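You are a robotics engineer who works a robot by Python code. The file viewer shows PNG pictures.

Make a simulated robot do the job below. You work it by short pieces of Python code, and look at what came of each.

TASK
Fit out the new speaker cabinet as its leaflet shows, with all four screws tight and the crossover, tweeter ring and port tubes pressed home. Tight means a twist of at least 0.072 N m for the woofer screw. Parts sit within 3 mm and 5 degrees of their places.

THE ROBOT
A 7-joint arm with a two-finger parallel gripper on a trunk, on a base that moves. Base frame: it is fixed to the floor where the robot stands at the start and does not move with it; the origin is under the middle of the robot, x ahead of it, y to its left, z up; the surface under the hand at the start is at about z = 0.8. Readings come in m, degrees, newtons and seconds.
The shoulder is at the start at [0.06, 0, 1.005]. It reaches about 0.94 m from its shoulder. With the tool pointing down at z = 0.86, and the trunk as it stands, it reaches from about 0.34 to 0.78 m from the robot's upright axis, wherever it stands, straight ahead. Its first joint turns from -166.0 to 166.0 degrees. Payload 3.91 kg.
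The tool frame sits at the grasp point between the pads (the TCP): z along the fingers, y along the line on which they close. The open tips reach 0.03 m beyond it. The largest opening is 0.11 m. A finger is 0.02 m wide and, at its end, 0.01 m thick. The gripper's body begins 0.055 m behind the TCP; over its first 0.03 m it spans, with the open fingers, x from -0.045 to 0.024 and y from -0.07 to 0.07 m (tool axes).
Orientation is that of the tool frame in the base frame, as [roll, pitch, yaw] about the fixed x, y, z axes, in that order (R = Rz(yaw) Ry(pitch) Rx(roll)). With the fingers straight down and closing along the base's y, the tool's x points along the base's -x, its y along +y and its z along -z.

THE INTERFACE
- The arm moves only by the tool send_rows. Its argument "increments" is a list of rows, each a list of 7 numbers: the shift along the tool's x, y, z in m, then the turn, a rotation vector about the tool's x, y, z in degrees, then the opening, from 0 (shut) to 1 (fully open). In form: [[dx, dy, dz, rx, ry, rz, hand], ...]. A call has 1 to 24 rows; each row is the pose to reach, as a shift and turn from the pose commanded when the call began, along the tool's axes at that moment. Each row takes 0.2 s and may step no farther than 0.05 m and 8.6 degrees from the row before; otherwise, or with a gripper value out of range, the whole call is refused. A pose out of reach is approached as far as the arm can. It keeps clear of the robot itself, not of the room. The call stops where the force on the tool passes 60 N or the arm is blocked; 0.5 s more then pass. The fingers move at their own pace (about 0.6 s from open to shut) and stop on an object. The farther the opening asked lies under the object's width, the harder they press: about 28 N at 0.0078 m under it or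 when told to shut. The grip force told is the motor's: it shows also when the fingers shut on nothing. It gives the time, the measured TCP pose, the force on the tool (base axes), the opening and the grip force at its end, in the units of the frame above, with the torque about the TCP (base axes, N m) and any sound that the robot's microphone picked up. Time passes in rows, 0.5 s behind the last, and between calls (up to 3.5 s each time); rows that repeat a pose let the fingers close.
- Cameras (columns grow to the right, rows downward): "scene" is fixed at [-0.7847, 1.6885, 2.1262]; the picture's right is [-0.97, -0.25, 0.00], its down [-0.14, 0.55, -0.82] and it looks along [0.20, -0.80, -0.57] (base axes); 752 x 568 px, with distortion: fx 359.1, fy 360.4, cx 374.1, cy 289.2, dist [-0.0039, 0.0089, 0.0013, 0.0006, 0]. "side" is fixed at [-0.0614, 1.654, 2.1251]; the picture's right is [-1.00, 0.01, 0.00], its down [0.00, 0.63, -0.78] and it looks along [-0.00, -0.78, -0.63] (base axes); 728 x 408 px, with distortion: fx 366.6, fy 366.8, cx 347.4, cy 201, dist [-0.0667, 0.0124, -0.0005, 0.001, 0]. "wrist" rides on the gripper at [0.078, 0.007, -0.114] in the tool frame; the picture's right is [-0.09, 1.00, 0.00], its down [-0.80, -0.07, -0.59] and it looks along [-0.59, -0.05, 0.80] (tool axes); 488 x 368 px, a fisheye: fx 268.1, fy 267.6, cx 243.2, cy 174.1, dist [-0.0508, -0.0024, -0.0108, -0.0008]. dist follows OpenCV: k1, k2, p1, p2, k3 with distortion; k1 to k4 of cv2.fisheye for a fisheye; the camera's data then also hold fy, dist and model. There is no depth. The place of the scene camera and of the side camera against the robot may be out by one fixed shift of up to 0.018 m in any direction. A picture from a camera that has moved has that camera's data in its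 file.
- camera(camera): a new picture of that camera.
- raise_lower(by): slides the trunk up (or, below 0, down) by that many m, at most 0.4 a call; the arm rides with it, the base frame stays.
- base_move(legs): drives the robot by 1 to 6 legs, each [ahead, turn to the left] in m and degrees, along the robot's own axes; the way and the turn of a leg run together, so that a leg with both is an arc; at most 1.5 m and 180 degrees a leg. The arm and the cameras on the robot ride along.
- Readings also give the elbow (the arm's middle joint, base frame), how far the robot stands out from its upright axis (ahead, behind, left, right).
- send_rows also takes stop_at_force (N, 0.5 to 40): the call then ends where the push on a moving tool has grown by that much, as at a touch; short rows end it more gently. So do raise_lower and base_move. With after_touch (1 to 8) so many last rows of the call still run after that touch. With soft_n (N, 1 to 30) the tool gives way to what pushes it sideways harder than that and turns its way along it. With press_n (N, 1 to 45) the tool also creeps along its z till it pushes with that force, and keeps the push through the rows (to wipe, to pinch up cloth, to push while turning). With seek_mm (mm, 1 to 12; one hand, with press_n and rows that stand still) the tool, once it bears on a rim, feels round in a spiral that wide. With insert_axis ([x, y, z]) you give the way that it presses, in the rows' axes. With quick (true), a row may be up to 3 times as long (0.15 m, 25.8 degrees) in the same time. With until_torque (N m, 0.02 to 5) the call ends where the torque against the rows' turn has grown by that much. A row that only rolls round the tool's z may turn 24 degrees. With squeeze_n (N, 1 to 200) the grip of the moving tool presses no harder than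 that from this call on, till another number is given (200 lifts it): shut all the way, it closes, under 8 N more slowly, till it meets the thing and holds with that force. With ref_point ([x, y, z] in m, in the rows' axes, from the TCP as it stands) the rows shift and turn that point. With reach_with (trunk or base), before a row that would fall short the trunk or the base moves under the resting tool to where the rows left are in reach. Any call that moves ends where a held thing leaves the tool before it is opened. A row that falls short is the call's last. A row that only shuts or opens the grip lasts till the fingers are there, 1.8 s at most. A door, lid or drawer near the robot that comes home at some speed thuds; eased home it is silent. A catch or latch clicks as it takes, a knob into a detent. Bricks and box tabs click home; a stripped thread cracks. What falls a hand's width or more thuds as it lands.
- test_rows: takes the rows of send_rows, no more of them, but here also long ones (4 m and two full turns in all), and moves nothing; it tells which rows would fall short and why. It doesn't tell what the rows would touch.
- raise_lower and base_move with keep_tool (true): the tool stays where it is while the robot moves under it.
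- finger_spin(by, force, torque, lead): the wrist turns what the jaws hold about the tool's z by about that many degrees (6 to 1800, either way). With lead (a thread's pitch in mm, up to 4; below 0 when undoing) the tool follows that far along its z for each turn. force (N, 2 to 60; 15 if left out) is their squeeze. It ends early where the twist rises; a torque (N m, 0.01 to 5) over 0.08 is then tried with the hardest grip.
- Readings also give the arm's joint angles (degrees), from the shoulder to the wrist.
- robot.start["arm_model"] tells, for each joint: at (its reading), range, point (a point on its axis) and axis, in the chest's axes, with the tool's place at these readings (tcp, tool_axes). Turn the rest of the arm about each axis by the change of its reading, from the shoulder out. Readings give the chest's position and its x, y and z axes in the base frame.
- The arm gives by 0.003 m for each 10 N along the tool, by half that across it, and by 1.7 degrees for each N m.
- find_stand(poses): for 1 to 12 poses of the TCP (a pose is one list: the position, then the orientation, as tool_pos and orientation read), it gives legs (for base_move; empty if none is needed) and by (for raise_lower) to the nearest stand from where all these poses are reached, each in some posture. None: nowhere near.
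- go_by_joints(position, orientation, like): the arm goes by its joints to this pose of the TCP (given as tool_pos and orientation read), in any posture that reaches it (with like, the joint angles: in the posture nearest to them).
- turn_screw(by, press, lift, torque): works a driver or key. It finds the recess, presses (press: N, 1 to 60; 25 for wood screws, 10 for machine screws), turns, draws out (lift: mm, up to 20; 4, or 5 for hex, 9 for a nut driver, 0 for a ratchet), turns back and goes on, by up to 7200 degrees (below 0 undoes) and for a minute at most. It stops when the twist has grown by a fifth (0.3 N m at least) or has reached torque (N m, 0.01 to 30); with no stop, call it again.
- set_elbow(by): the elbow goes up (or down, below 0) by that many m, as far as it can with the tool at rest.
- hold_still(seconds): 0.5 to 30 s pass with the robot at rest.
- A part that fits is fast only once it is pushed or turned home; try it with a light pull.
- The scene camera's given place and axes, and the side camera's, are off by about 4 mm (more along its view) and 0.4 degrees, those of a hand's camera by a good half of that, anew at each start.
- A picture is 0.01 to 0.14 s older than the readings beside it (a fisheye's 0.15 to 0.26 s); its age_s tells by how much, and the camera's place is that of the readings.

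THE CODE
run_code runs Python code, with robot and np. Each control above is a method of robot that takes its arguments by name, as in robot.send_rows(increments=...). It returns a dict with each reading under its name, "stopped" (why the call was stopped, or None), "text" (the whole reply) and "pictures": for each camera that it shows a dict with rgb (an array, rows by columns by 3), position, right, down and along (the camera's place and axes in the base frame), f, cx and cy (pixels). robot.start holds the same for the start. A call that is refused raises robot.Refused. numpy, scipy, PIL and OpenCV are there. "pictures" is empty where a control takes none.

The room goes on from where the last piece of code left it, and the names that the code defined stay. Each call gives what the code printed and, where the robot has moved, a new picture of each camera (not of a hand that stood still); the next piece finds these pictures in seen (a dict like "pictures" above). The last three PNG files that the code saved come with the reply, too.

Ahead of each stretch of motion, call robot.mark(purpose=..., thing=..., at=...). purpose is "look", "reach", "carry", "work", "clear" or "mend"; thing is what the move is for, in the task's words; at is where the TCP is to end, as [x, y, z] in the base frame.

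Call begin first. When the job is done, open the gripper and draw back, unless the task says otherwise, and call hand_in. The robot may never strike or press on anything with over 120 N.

Request:
begin()

```text
The code runs in /workdir/runs/start0.
time_s: 0.0
tool_pos: [0.3149, -0.2643, 1.1536]
orientation: [-180.0, -0.1, -180.0]
force: [0.5, 1.3, 0.1]
torque: [0.02, 0.01, -0.02]
opening: 0.1101
finger_force: 0.1
joint angles: [9.1, -3.9, -35.0, 103.8, -2.3, 79.4, -43.6]
elbow: [0.0606, -0.0225, 1.3854]
trunk travel left (down, up): [-0.45, 0.16]
robot x, y, heading: [0.0021, -0.0002, -0.2]
stands out: [0.37, 0.25, 0.258, 0.335]
chest position: [0.0003, 0.0003, 1.0052]
chest axes: [[1.0, 0.0, 0.0], [0.0, 1.0, 0.0], [0.0, 0.0, 1.0]]
at 0 s; pictures: scene, wrist, side
```

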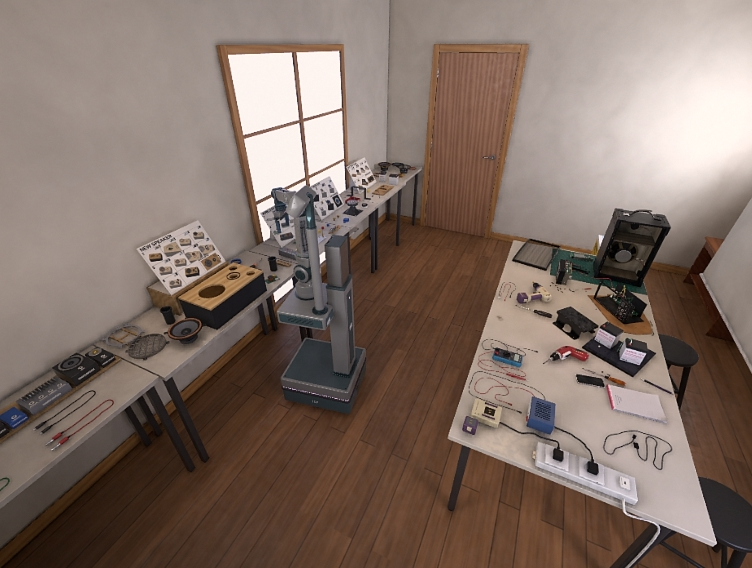

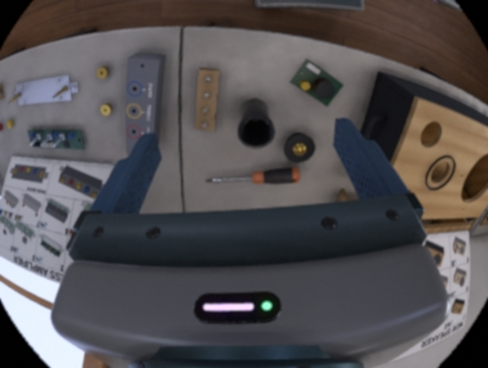

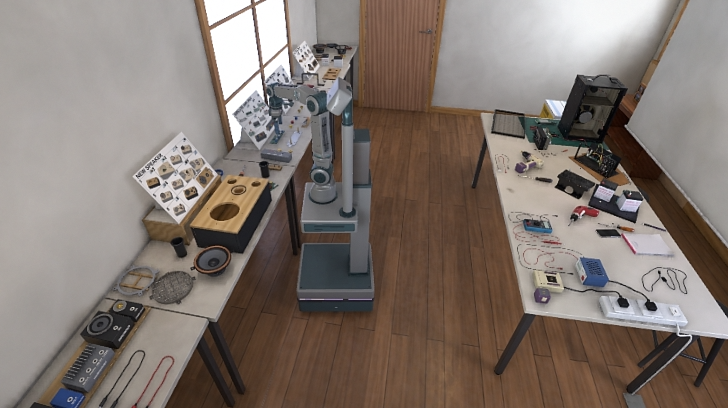

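```python
import cv2, json
from PIL import Image
s=robot.start
for k,v in s.items():
    if k!='pictures': print(k, v)
for c,p in s['pictures'].items():
    print(c,{k:(v if k!='rgb' else v.shape) for k,v in p.items()})
def crop(img,x0,y0,x1,y1,k,name):
    a=Image.fromarray(img[y0:y1,x0:x1]).resize((int((x1-x0)*k),int((y1-y0)*k)),Image.LANCZOS); a.save(name)
P=s['pictures']
crop(P['scene']['rgb'],90,200,310,370,5,'a.png')
crop(P['side']['rgb'],100,120,300,320,5,'b.png')
crop(P['wrist']['rgb'],0,0,488,368,2.5,'c.png')
print([m for m in dir(robot) if not m.startswith('_')])
```

```text
stopped None
text time_s: 0.0
tool_pos: [0.3149, -0.2643, 1.1536]
orientation: [-180.0, -0.1, -180.0]
force: [0.5, 1.3, 0.1]
torque: [0.02, 0.01, -0.02]
opening: 0.1101
finger_force: 0.1
joint angles: [9.1, -3.9, -35.0, 103.8, -2.3, 79.4, -43.6]
elbow: [0.0606, -0.0225, 1.3854]
trunk travel left (down, up): [-0.45, 0.16]
robot x, y, heading: [0.0021, -0.0002, -0.2]
stands out: [0.37, 0.25, 0.258, 0.335]
chest position: [0.0003, 0.0003, 1.0052]
chest axes: [[1.0, 0.0, 0.0], [0.0, 1.0, 0.0], [0.0, 0.0, 1.0]]
time_s 0.0
tool_pos [0.3149, -0.2643, 1.1536]
orientation [-180.0, -0.1, -180.0]
force [0.5, 1.3, 0.1]
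torque [0.02, 0.01, -0.02]
opening 0.1101
finger_force 0.1
joint angles [9.1, -3.9, -35.0, 103.8, -2.3, 79.4, -43.6]
elbow [0.0606, -0.0225, 1.3854]
trunk travel left (down, up) [-0.45, 0.16]
robot x, y, heading [0.0021, -0.0002, -0.2]
stands out [0.37, 0.25, 0.258, 0.335]
chest position [0.0003, 0.0003, 1.0052]
chest axes [[1.0, 0.0, 0.0], [0.0, 1.0, 0.0], [0.0, 0.0, 1.0]]
arm_model {'at': [9.07, -3.86, -34.96, 103.81, -2.25, 79.37, -43.55], 'range': [[-164.0, 164.0], [-84.0, 118.0], [-147.0, 147.0], [2.0, 147.0], [-164.0, 164.0], [-115.0, 115.0], [-172.0, 172.0]], 'point': [[0.06, 0.0, -0.1599], [0.06, 0.0, 0.0001], [0.0524, 0.0012, 0.1138], [0.0618, -0.0222, 0.3813], [0.1456, -0.104, 0.3977], [0.3152, -0.2651, 0.3538], [0.3152, -0.2651, 0.2838]], 'axis': [[0.0, 0.0, -1.0], [0.1576, 0.9875, 0.0], [-0.0665, 0.0106, 0.9977], [0.6937, 0.7192, 0.0386], [0.7123, -0.6772, -0.1845], [0.689, 0.7248, 0.0], [0.0, 0.0, -1.0]], 'slides': [False, False, False, False, False, False, False], 'tcp': [0.3152, -0.2651, 0.1488], 'tool_axes': [[-1.0, 0.0, 0.0], [0.0, 1.0, 0.0], [0.0, 0.0, -1.0]]}
scene {'position': array([-0.7847,  1.6885,  2.1262]), 'right': array([-0.9683, -0.2496,  0.    ]), 'down': array([-0.1425,  0.5528, -0.8211]), 'along': array([ 0.2049, -0.7951, -0.5708]), 'f': 359.1, 'cx': 374.1, 'cy': 289.2, 'fy': 360.4, 'dist': array([-0.0039,  0.0089,  0.0013,  0.0006,  0.    ]), 'model': 'radial', 'age_s': 0.071, 'rgb': (568, 752, 3)}
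wrist {'position': array([ 0.2388, -0.2595,  1.2691]), 'right': array([8.750e-02, 9.961e-01, 6.000e-04]), 'down': array([ 0.801 , -0.0706,  0.5944]), 'along': array([ 0.5922, -0.0516, -0.8041]), 'f': 268.1, 'cx': 243.2, 'cy': 174.1, 'fy': 267.6, 'dist': array([-0.0508, -0.0024, -0.0108, -0.0008]), 'model': 'fisheye', 'age_s': 0.178, 'rgb': (368, 488, 3)}
side {'position': array([-0.0614,  1.654 ,  2.1251]), 'right': array([-1.    ,  0.0059,  0.    ]), 'down': array([ 0.0037,  0.6266, -0.7793]), 'along': array([-0.0046, -0.7793, -0.6266]), 'f': 366.6, 'cx': 347.4, 'cy': 201.0, 'fy': 366.8, 'dist': array([-0.0667,  0.0124, -0.0005,  0.001 ,  0.    ]), 'model': 'radial', 'age_s': 0.085, 'rgb': (408, 728, 3)}
['Refused', 'start']
at 0 s; pictures: a.png, b.png, c.png
```

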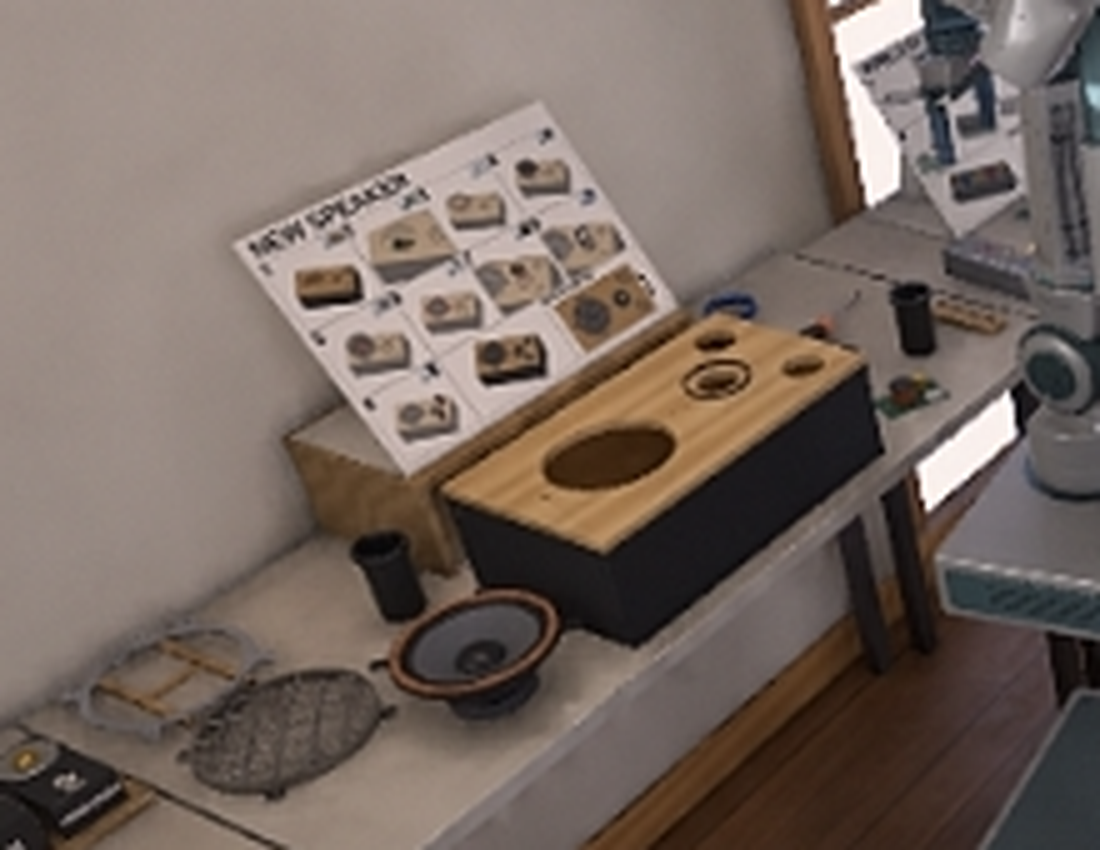

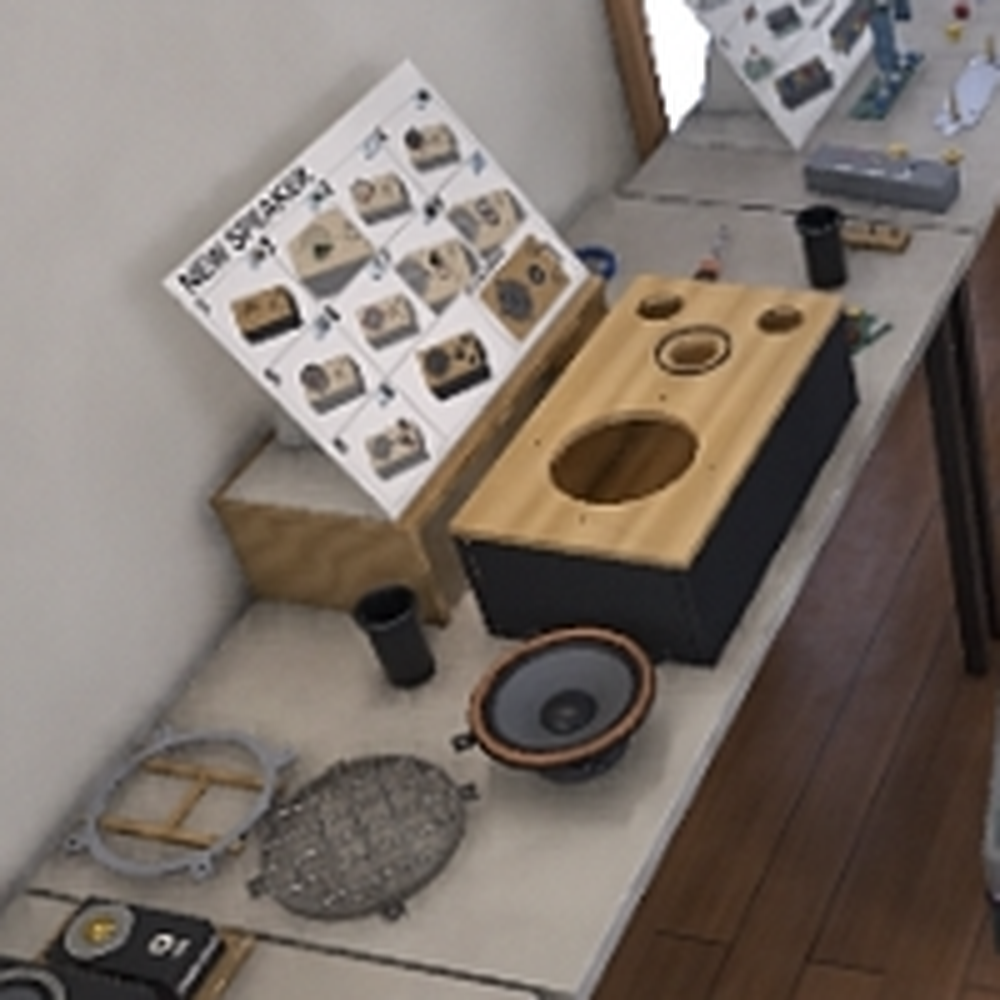

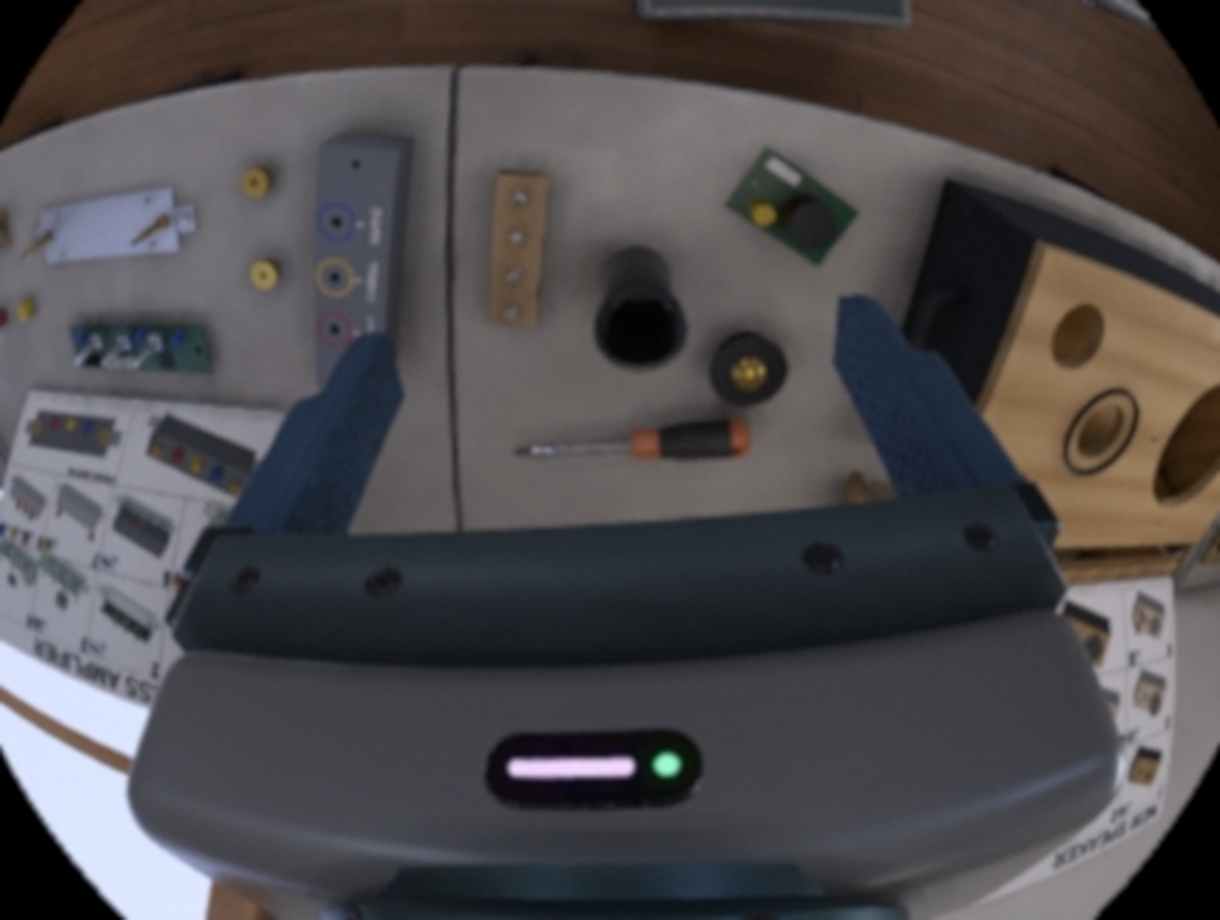

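```python
from scipy.spatial.transform import Rotation as Rot
from scipy.optimize import least_squares
np.set_printoptions(precision=4,suppress=True,linewidth=160)
def camK(p): return np.array([[p['f'],0,p['cx']],[0,p.get('fy',p['f']),p['cy']],[0,0,1.]])
def camR(p):
    R=np.stack([p['right'],p['down'],p['along']],1); u,s_,vt=np.linalg.svd(R); return u@vt
def proj(p,X):
    X=np.atleast_2d(np.array(X,float)); Xc=(X-p['position'])@camR(p)
    if p['model']=='fisheye':
        r=np.hypot(Xc[:,0],Xc[:,1]); th=np.arctan2(r,Xc[:,2]); k=p['dist']
        td=th*(1+k[0]*th**2+k[1]*th**4+k[2]*th**6+k[3]*th**8)
        sc=td/np.maximum(r,1e-12)
        return np.stack([p['cx']+p['f']*sc*Xc[:,0],p['cy']+p['fy']*sc*Xc[:,1]],1)
    x=Xc[:,0]/Xc[:,2]; y=Xc[:,1]/Xc[:,2]; k1,k2,p1,p2,k3=p['dist']; r2=x*x+y*y
    f=1+k1*r2+k2*r2**2+k3*r2**3
    xd=x*f+2*p1*x*y+p2*(r2+2*x*x); yd=y*f+p1*(r2+2*y*y)+2*p2*x*y
    return np.stack([p['cx']+p['f']*xd,p['cy']+p['fy']*yd],1)
def ray(p,uv):
    uv=np.atleast_2d(np.array(uv,float))
    if p['model']=='fisheye':
        x=(uv[:,0]-p['cx'])/p['f']; y=(uv[:,1]-p['cy'])/p['fy']; td=np.hypot(x,y); th=td.copy(); k=p['dist']
        for i in range(30):
            f=th*(1+k[0]*th**2+k[1]*th**4+k[2]*th**6+k[3]*th**8)-td
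            df=1+3*k[0]*th**2+5*k[1]*th**4+7*k[2]*th**6+9*k[3]*th**8
            th=th-f/df
        sc=np.sin(th)/np.maximum(td,1e-12); d=np.stack([x*sc,y*sc,np.cos(th)],1)
    else:
        n=cv2.undistortPoints(uv.reshape(-1,1,2),camK(p),np.array(p['dist'])).reshape(-1,2)
        d=np.c_[n,np.ones(len(n))]; d/=np.linalg.norm(d,axis=1)[:,None]
    return d@camR(p).T
def onz(p,uv,z):
    d=ray(p,uv); t=(z-p['position'][2])/d[:,2]; return p['position']+d*t[:,None]
def tri(obs):
    A=np.zeros((3,3));b=np.zeros(3)
    for p,uv in obs:
        d=ray(p,uv)[0]; M=np.eye(3)-np.outer(d,d); A+=M; b+=M@p['position']
    X=np.linalg.solve(A,b)
    return X,[ (proj(p,X)[0]-np.array(uv)).round(1).tolist() for p,uv in obs]
def avg(cam,n=6):
    ps=[robot.camera(camera=cam)['pictures'][cam] for i in range(n)]
    p=dict(ps[-1]); p['rgb']=np.mean([q['rgb'].astype(np.float32) for q in ps],0); p['sd']=np.std([q['rgb'].astype(np.float32) for q in ps],0).mean()
    return p
def save(a,name): Image.fromarray(np.clip(a,0,255).astype(np.uint8)).save(name)
def plane_view(p,O,U,V,w,h,res):
    us=(np.arange(int(w/res))+.5)*res; vs=(np.arange(int(h/res))+.5)*res
    uu,vv=np.meshgrid(us,vs); X=np.array(O)+uu.reshape(-1,1)*np.array(U)+vv.reshape(-1,1)*np.array(V)
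    q=proj(p,X).astype(np.float32)
    return cv2.remap(p['rgb'].astype(np.float32),q[:,0].reshape(uu.shape),q[:,1].reshape(uu.shape),cv2.INTER_CUBIC)
SC0=avg('scene',8); SD0=avg('side',8); W0=avg('wrist',8)
print(SC0['sd'],SD0['sd'],W0['sd'])
a=lambda x,y:(90+x/5-.5,200+y/5-.5); b=lambda x,y:(100+x/5-.5,120+y/5-.5); c=lambda x,y:(x/2.5-.5,y/2.5-.5)
pts={'lf_tl':(a(232,241),b(161,283)),'lf_tr':(a(540,99),b(407,57)),'lf_bl':(a(408,476),b(394,521)),'lf_br':(a(682,306),b(591,278)),
'cab_fl':(a(605,556),b(690,569)),'cab_bl':(a(440,489),b(452,529)),'cab_fr':(a(866,358),b(843,295)),'cab_br':(a(716,314),b(640,275)),'cab_flb':(a(638,646),b(713,665)),
'woofhole':(a(610,457),b(624,459)),'tw':(a(716,379),b(692,349)),'portF':(a(803,365),b(781,318)),'portB':(a(714,340),b(659,307)),
'tubeL':(a(381,548),b(387,604)),'tubeR':(a(910,291),b(818,217)),'woofer':(a(474,642),b(563,697)),'grille':(a(286,731),b(362,836)),'ring':(a(168,680),b(183,803))}
T0={}
for k,(u,v) in pts.items():
    X,e=tri([(SC0,u),(SD0,v)]); T0[k]=X; print(k,X,e)
for k,w in {'cab_fr':c(1038,238),'portF':c(1078,335),'tw':c(1101,432),'tubeR':c(641,326)}.items():
    print(k,tri([(SC0,pts[k][0]),(SD0,pts[k][1]),(W0,w)]))
```

```text
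0.6885192 0.6923536 2.3020105
lf_tl [0.8919 0.3409 1.2084] [[0.2, -1.0], [0.0, 1.3]]
lf_tr [ 0.8115 -0.0689  1.2094] [[0.1, -1.4], [0.1, 1.6]]
lf_bl [0.7472 0.3661 0.9426] [[0.3, -1.4], [-0.0, 1.6]]
lf_br [ 0.6655 -0.0463  0.9418] [[0.1, -1.0], [0.0, 1.1]]
cab_fl [0.4417 0.4354 0.9425] [[0.4, -1.8], [-0.0, 2.2]]
cab_bl [0.6764 0.3944 0.9576] [[0.4, -1.5], [-0.1, 1.8]]
cab_fr [0.3672 0.0071 0.9469] [[0.3, -1.9], [0.1, 2.2]]
cab_br [ 0.6034 -0.0322  0.9509] [[0.2, -1.5], [0.0, 1.8]]
cab_flb [0.4483 0.4243 0.8035] [[0.4, -1.5], [-0.1, 1.8]]
woofhole [0.5416 0.282  0.9482] [[0.3, -1.5], [-0.0, 1.7]]
tw [0.5105 0.1121 0.9552] [[0.3, -1.6], [0.0, 1.8]]
portF [0.4265 0.0543 0.9532] [[0.2, -1.6], [0.0, 1.8]]
portB [0.5664 0.0301 0.9526] [[0.2, -1.4], [0.0, 1.6]]
tubeL [0.7451 0.4332 0.8935] [[0.5, -1.8], [-0.1, 2.2]]
tubeR [ 0.4459 -0.2389  0.8929] [[0.2, -1.5], [0.0, 1.7]]
woofer [0.5483 0.5359 0.8806] [[0.5, -1.5], [-0.1, 1.8]]
grille [0.7206 0.6409 0.8099] [[0.6, -1.6], [-0.2, 2.0]]
ring [0.8996 0.6095 0.8143] [[0.7, -1.6], [-0.2, 2.0]]
cab_fr (array([ 0.3669, -0.0032,  0.9379]), [[1.4, -1.5], [0.6, 2.4], [1.5, 6.5]])
portF (array([0.4286, 0.0444, 0.9444]), [[1.0, -1.2], [0.2, 2.0], [0.7, 3.8]])
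tw (array([0.5139, 0.1021, 0.9457]), [[1.0, -1.2], [0.1, 2.1], [0.4, 3.1]])
tubeR (array([ 0.448 , -0.2542,  0.8814]), [[1.2, -1.1], [0.4, 1.9], [1.5, 5.7]])
at 0 s; pictures: none, as the robot has not moved
```

```python
def rect4(p,quad,W,H):
    M=cv2.getPerspectiveTransform(np.float32([[0,0],[W,0],[0,H],[W,H]]),np.float32(quad))
    return cv2.warpPerspective(p['rgb'].astype(np.float32),M,(W,H),flags=cv2.INTER_CUBIC|cv2.WARP_INVERSE_MAP)
ks=['lf_tl','lf_tr','lf_bl','lf_br']
A=rect4(SC0,[pts[k][0] for k in ks],1260,900); B=rect4(SD0,[pts[k][1] for k in ks],1260,900)
save(A,'a.png'); save(B,'b.png')
save(plane_view(W0,[0.9,0.2,0.8],[0,-1,0],[-1,0,0],0.8,0.65,0.0006)*1.3,'c.png')
```

```text
at 0 s; pictures: a.png, b.png, c.png
```

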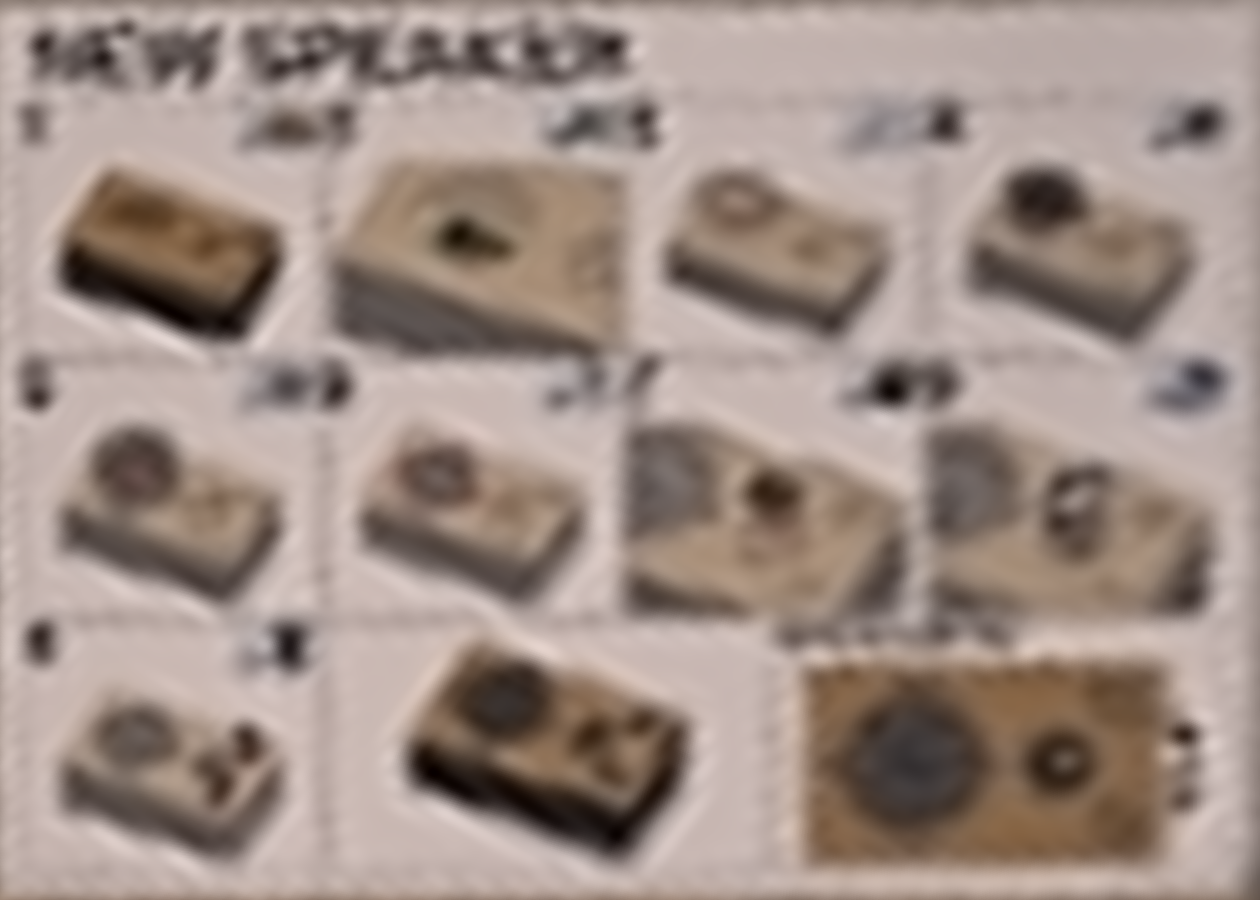

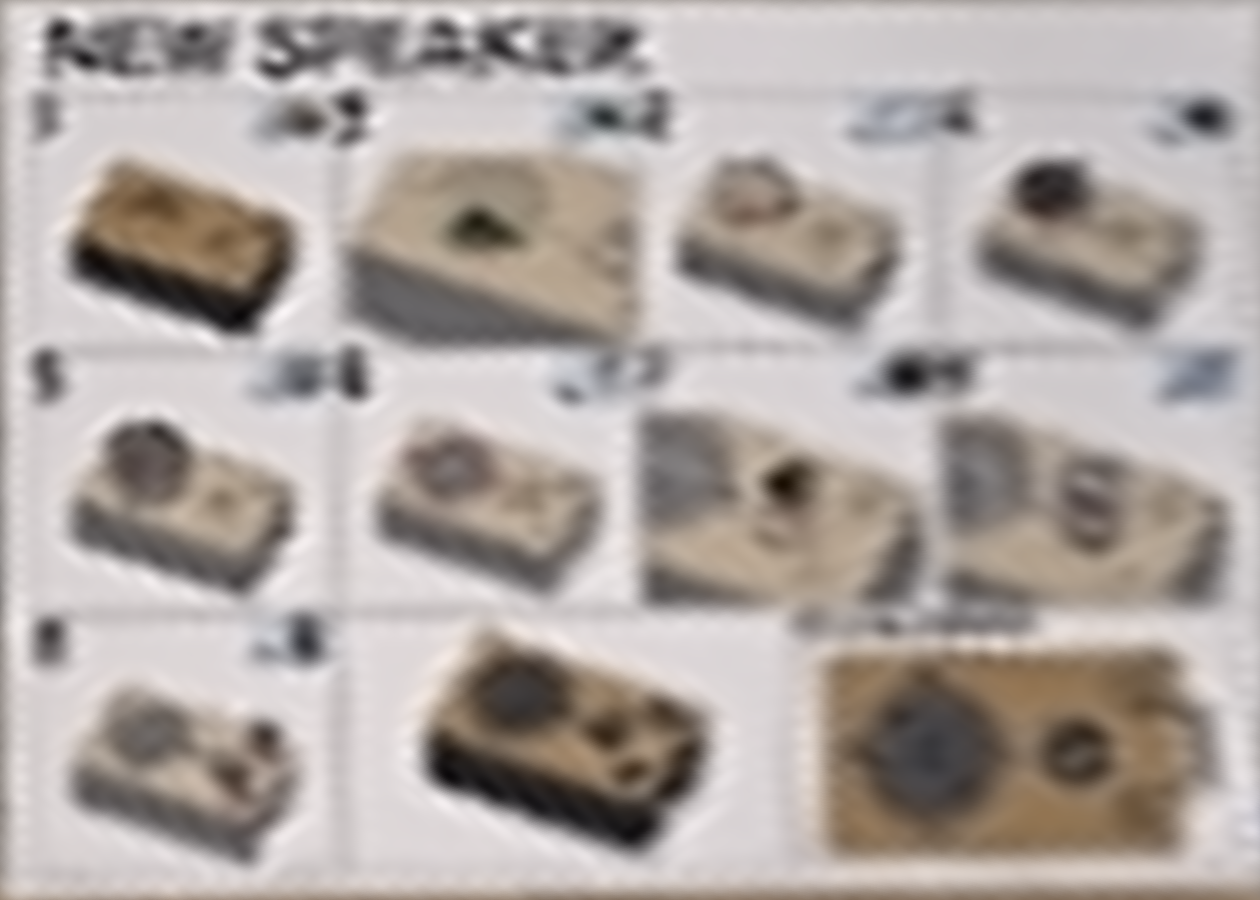

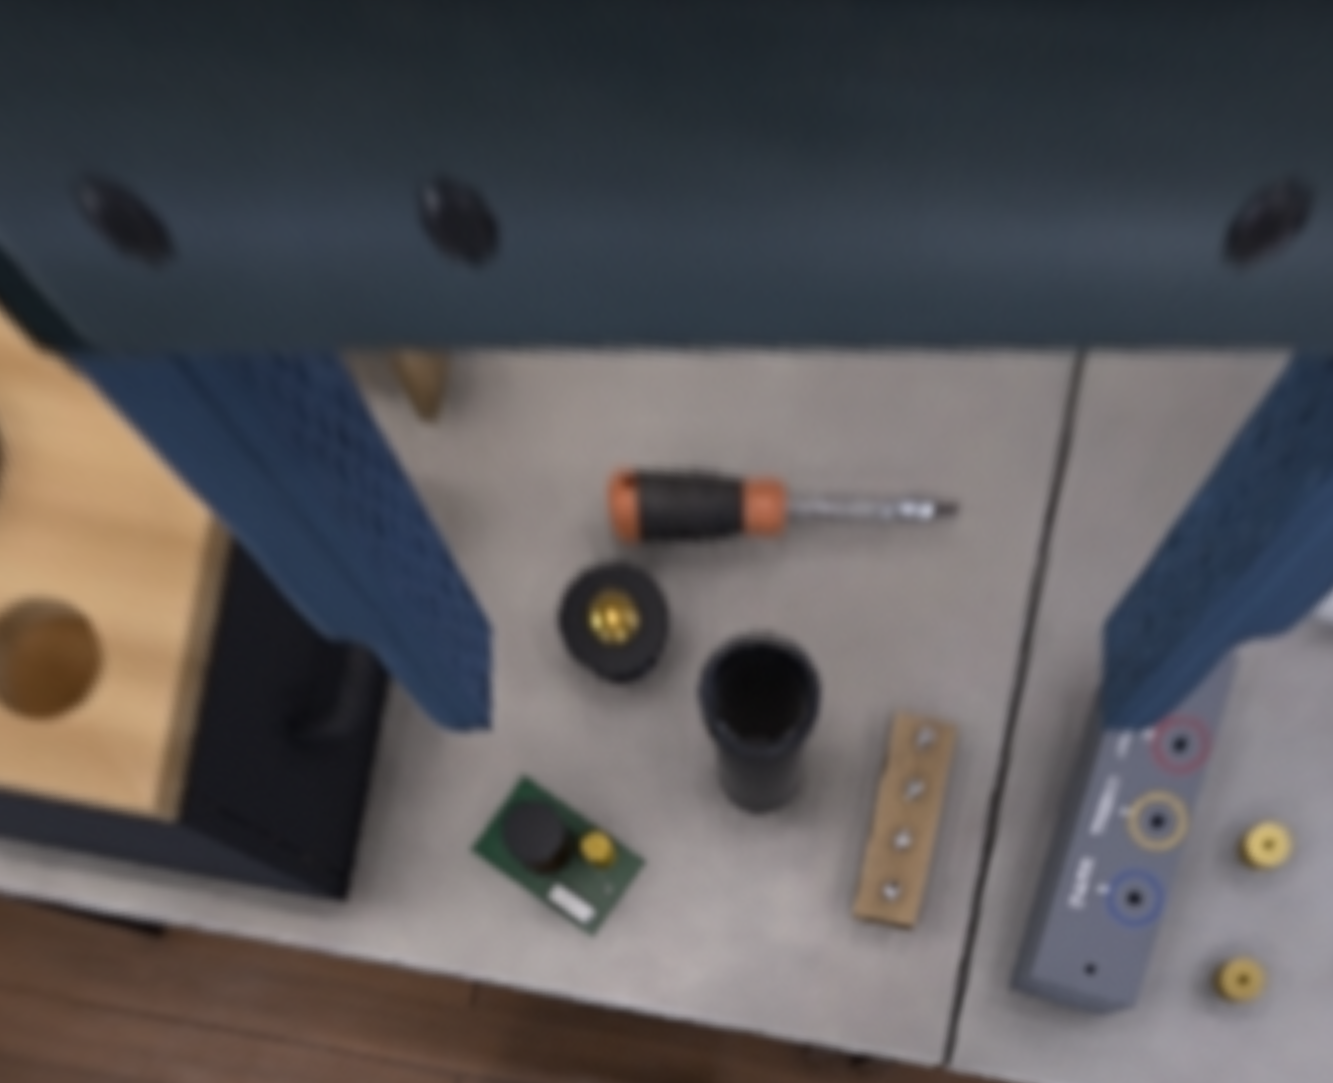

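```python
from scipy.spatial.transform import Slerp
from scipy.interpolate import CubicSpline
def Rrpy(o): return Rot.from_euler('xyz',o,degrees=True).as_matrix()
def rpy(R): return Rot.from_matrix(R).as_euler('xyz',degrees=True).tolist()
def Rz(a): return Rot.from_euler('z',a,degrees=True).as_matrix()
def Ry(a): return Rot.from_euler('y',a,degrees=True).as_matrix()
def Rx(a): return Rot.from_euler('x',a,degrees=True).as_matrix()
RD=np.diag([-1.,1,-1])
def Rt(yaw,tilt=0,side=0): # yaw 0: camera on -x side looking +x ; tilt>0: fingers lean toward the look direction
    return Rz(yaw)@Ry(-tilt)@Rx(side)@RD
S={'p':np.array([0.3152,-0.2651,1.154]),'R':RD.copy(),'g':1.0,'last':robot.start}
LOG=[]
def brief(r):
    t=r['text']; keep=[l for l in t.split('\n') if not l.startswith(('chest axes','stands out','elbow','trunk travel','chest pos'))]
    print(' | '.join(keep))
def meas(r=None):
    r=r or S['last']; return np.array(r['tool_pos']),Rrpy(r['orientation'])
def resync(r=None):
    S['p'],S['R']=meas(r)
def torows(poses):
    rows=[]
    for p,R,g in poses:
        d=S['R'].T@(np.array(p)-S['p']); w=Rot.from_matrix(S['R'].T@R).as_rotvec(degrees=True)
        rows.append([float(x) for x in (*d,*w,min(1,max(0,g)))])
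    return rows
def plan(wps,v=0.042,w=7.5,blend=0.04,vend=None,acc=0.016):
    """wps: list of (p,R,g); returns smooth rows through (rounded) waypoints"""
    P=[S['p']]+[np.array(a[0],float) for a in wps]; Rs=[S['R']]; G=[S['g']]
    for a in wps:
        Rs.append(a[1] if len(a)>1 and a[1] is not None else Rs[-1]); G.append(a[2] if len(a)>2 and a[2] is not None else G[-1])
    L=[0]
    for i in range(1,len(P)):
        ang=np.degrees(Rot.from_matrix(Rs[i-1].T@Rs[i]).magnitude())
        L.append(L[-1]+max(np.linalg.norm(P[i]-P[i-1]),ang/w*v,1e-4))
    L=np.array(L); P=np.array(P); sl=Slerp(L,Rot.from_matrix(Rs)); tot=L[-1]
    ve=vend or acc*0.6
    ss=np.linspace(0,tot,400); vv=np.minimum(v,np.minimum(np.sqrt((acc*0.8)**2+2*acc*ss),np.sqrt(ve**2+2*acc*(tot-ss))))
    tt=np.r_[0,np.cumsum(np.diff(ss)/((vv[1:]+vv[:-1])/2))]; n=max(1,int(np.ceil(tt[-1])))
    out=[]
    for s_ in np.interp(np.linspace(0,tt[-1],n+1)[1:],tt,ss):
        b=min(blend,s_,tot-s_); q=np.clip(s_+np.linspace(-b,b,9),0,tot)
        p=np.array([np.interp(q,L,P[:,k]).mean() for k in range(3)])
        R=sl(q).mean().as_matrix(); out.append((p,R,float(np.interp(s_,L,G))))
    out[-1]=(P[-1],Rs[-1],G[-1])
    return out
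def send(poses,quiet=False,**kw):
    r=None
    for i in range(0,len(poses),24):
        ch=poses[i:i+24]; r=robot.send_rows(increments=torows(ch),**kw); S['last']=r; S['g']=ch[-1][2]; LOG.append(r['text'])
        if r['stopped'] or any(k in kw for k in ('press_n','soft_n')):
            resync(r)
            if r['stopped']: print('STOPPED:',r['stopped']); break
        else: S['p'],S['R']=np.array(ch[-1][0]),ch[-1][1]
    if not quiet: brief(r); print('  cmd',S['p'],'err',(meas(r)[0]-S['p'])*1000)
    return r
def test(poses):
    idx=np.unique(np.linspace(0,len(poses)-1,min(24,len(poses))).round().astype(int))
    r=robot.test_rows(increments=torows([poses[i] for i in idx])); print(len(poses),'rows:',r['text']); return r
TH=-10.2; U=np.array([np.cos(np.radians(TH)),np.sin(np.radians(TH)),0]); V=np.array([-U[1],U[0],0]); Z=np.array([0,0,1.])
CAMT=np.array([0.078,0.007,-0.114]); CAMR=RD.T@camR(W0)
def simcam(p,R):
    q=dict(W0); q['position']=p+R@CAMT; Rc=R@CAMR; q['right'],q['down'],q['along']=Rc[:,0],Rc[:,1],Rc[:,2]; return q
LF=np.array([T0[k] for k in ks])+np.array([0,-0.012,-0.008]); lc=LF.mean(0); ln=np.cross(LF[2]-LF[0],LF[1]-LF[0]); ln/=np.linalg.norm(ln); print(lc,ln)
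for tilt,d in [(40,.33),(45,.33),(45,.3),(50,.33)]:
    R=Rt(-6,tilt); cam=lc+ln*d; p=cam-R@CAMT
    print(tilt,d,p,proj(simcam(p,R),LF).round())
crop(SD0['rgb'].astype(np.uint8),240,60,400,330,4,'a.png')
crop(SC0['rgb'].astype(np.uint8),240,170,400,430,4,'b.png')
```

```text
[0.779  0.1359 1.0675] [-0.8588  0.1696  0.4835]
40 0.33 [0.6272 0.171  1.1899] [[375. 207.]
 [ 99. 221.]
 [372.   7.]
 [ 81.  20.]]
45 0.33 [0.6299 0.1708 1.2016] [[374. 185.]
 [ 98. 202.]
 [371. -13.]
 [ 78.   3.]]
45 0.3 [0.6557 0.1657 1.1871] [[383. 193.]
 [ 90. 211.]
 [381. -17.]
 [ 68.  -0.]]
50 0.33 [0.6316 0.1706 1.2136] [[372. 163.]
 [ 97. 182.]
 [371. -31.]
 [ 74. -13.]]
at 0 s; pictures: a.png, b.png
```

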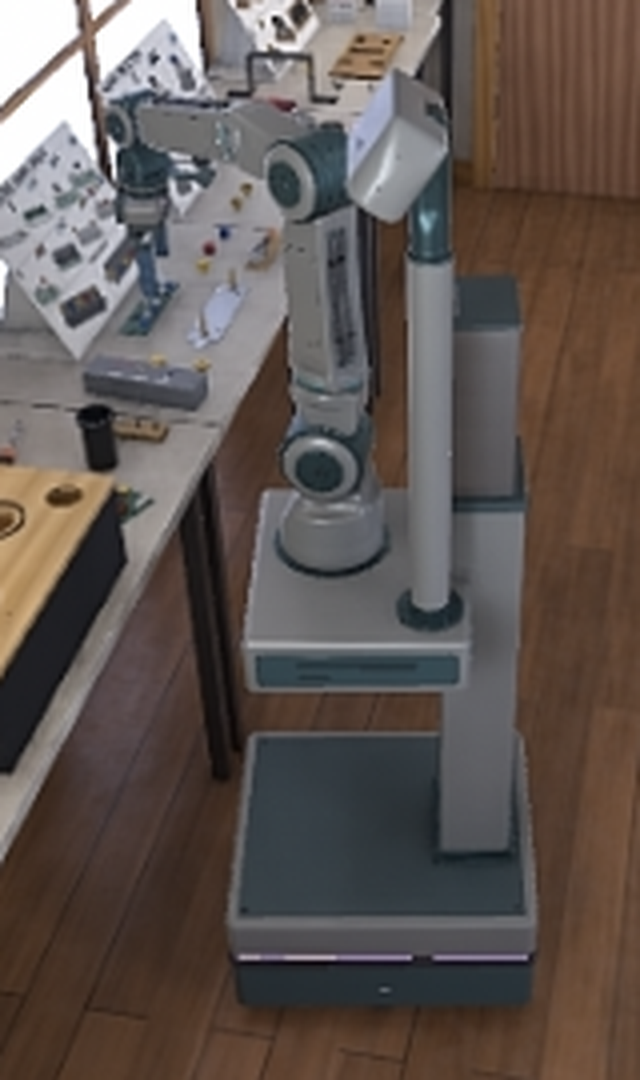

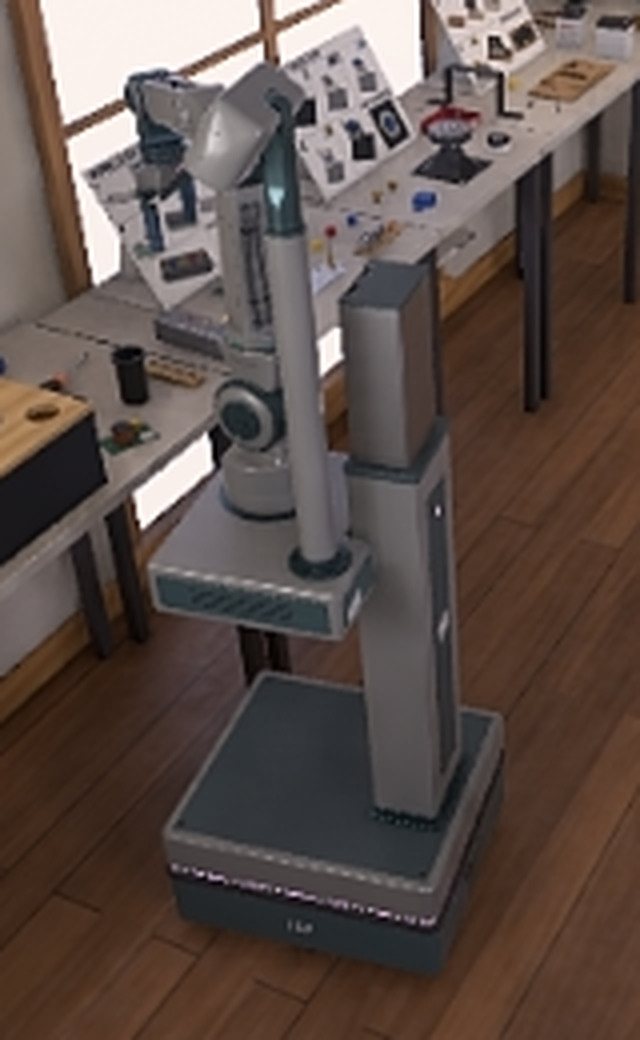

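```python
R=Rt(-6,41); p=np.array([0.628,0.171,1.192])
pl=plan([(p,R,1)]); r=test(pl)
robot.mark(purpose='look',thing='leaflet',at=p.tolist())
r=send(pl)
W1=avg('wrist',12)
def enh(a,g=1.0,sh=0.0,sig=2):
    a=a.astype(np.float32)
    if sh: a=a+sh*(a-cv2.GaussianBlur(a,(0,0),sig))
    return 255*np.clip(a/255,0,1)**g
def zoom(p,x0,y0,x1,y1,k,name=None,g=1.0,sh=0.0,gain=1.0,grid=0):
    a=p['rgb'].astype(np.float32)
    M=np.float32([[1/k,0,x0+0.5/k-0.5],[0,1/k,y0+0.5/k-0.5]])
    a=cv2.warpAffine(a,M,(int((x1-x0)*k),int((y1-y0)*k)),flags=cv2.INTER_CUBIC|cv2.WARP_INVERSE_MAP)
    a=np.ascontiguousarray(enh(a*gain,g,sh,1.5*k))
    if name: save(a,name)
    return a
ex=(LF[1]-LF[0]); ex/=np.linalg.norm(ex); ey=np.cross(ex,ln); ey*=np.sign(-ey[2])
save(enh(plane_view(W1,LF[0]-0.02*ex-0.02*ey,ex,ey,0.46,0.345,0.0003),sh=1.0,sig=6),'a.png')
```

```text
15 rows: every row is in reach
time_s: 3.6 | tool_pos: [0.6291, 0.1705, 1.1917] | orientation: [179.9, 41.2, 173.9] | force: [1.1, 0.2, -0.8] | torque: [0.01, 0.01, 0.0] | opening: 0.1101 | finger_force: 0.0 | joint angles: [-20.2, 12.8, 3.4, 86.9, -27.5, 46.4, 42.4] | joints allow a turn about the tool's z of: [140.0, -220.0] | robot x, y, heading: [0.0021, -0.0002, -0.2]
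  cmd [0.628 0.171 1.192] err [ 1.1 -0.5 -0.3]
at 4 s; pictures: scene, wrist, side, a.png
```

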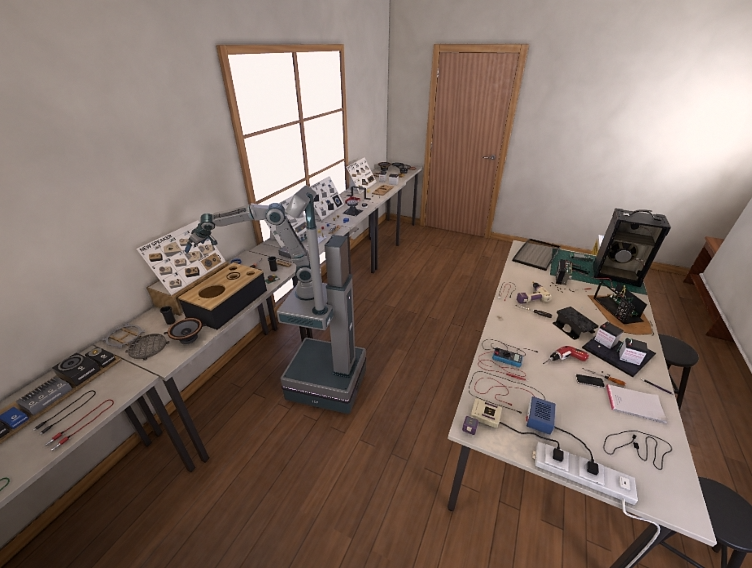

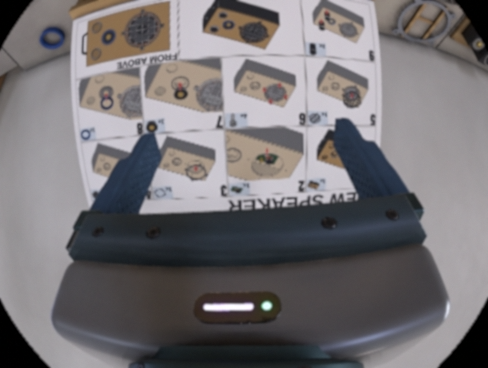

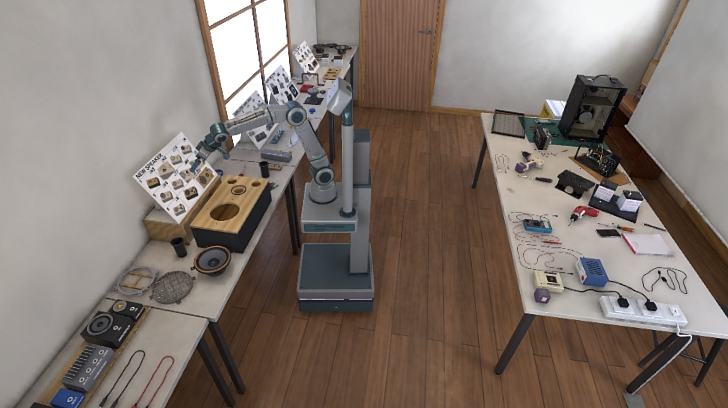

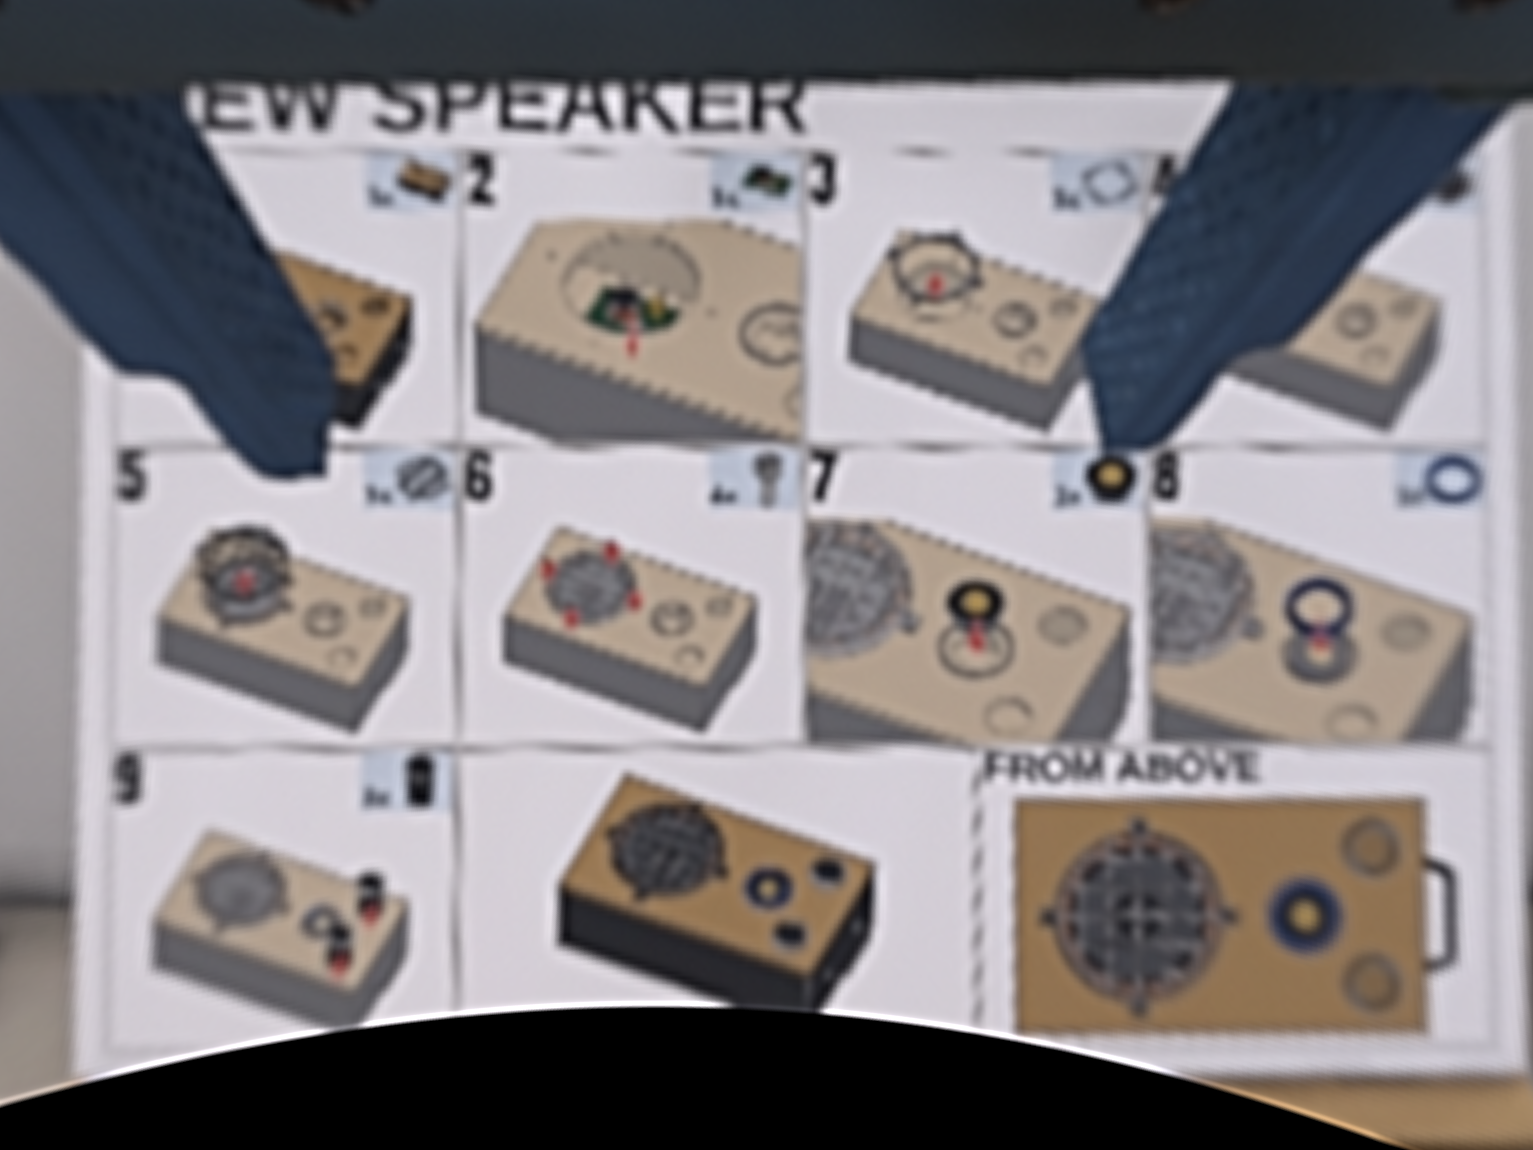

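```python
W1=avg('wrist',40)
def deconv(p,sig=1.1,nsr=0.004):
    a=p['rgb'].astype(np.float64); pad=16; a=np.pad(a,((pad,pad),(pad,pad),(0,0)),mode='reflect')
    fy=np.fft.fftfreq(a.shape[0])[:,None]; fx=np.fft.fftfreq(a.shape[1])[None,:]
    H=np.exp(-2*np.pi**2*sig**2*(fx**2+fy**2)); G=H*(1+nsr)/(H*H+nsr)
    o=np.stack([np.real(np.fft.ifft2(np.fft.fft2(a[...,c])*G)) for c in range(3)],-1)[pad:-pad,pad:-pad]
    q=dict(p); q['rgb']=o.astype(np.float32); return q
D1=deconv(W1,1.05,0.003)
O=LF[0]-0.02*ex-0.02*ey
save(plane_view(D1,O+0.135*ex+0.04*ey,ex,ey,0.21,0.095,0.00014),'a.png')
save(plane_view(D1,O+0.135*ex+0.22*ey,ex,ey,0.31,0.10,0.0002),'b.png')
save(plane_view(D1,O+0.03*ex+0.13*ey,ex,ey,0.21,0.095,0.00014),'c.png')
```

```text
at 4 s; pictures: a.png, b.png, c.png
```

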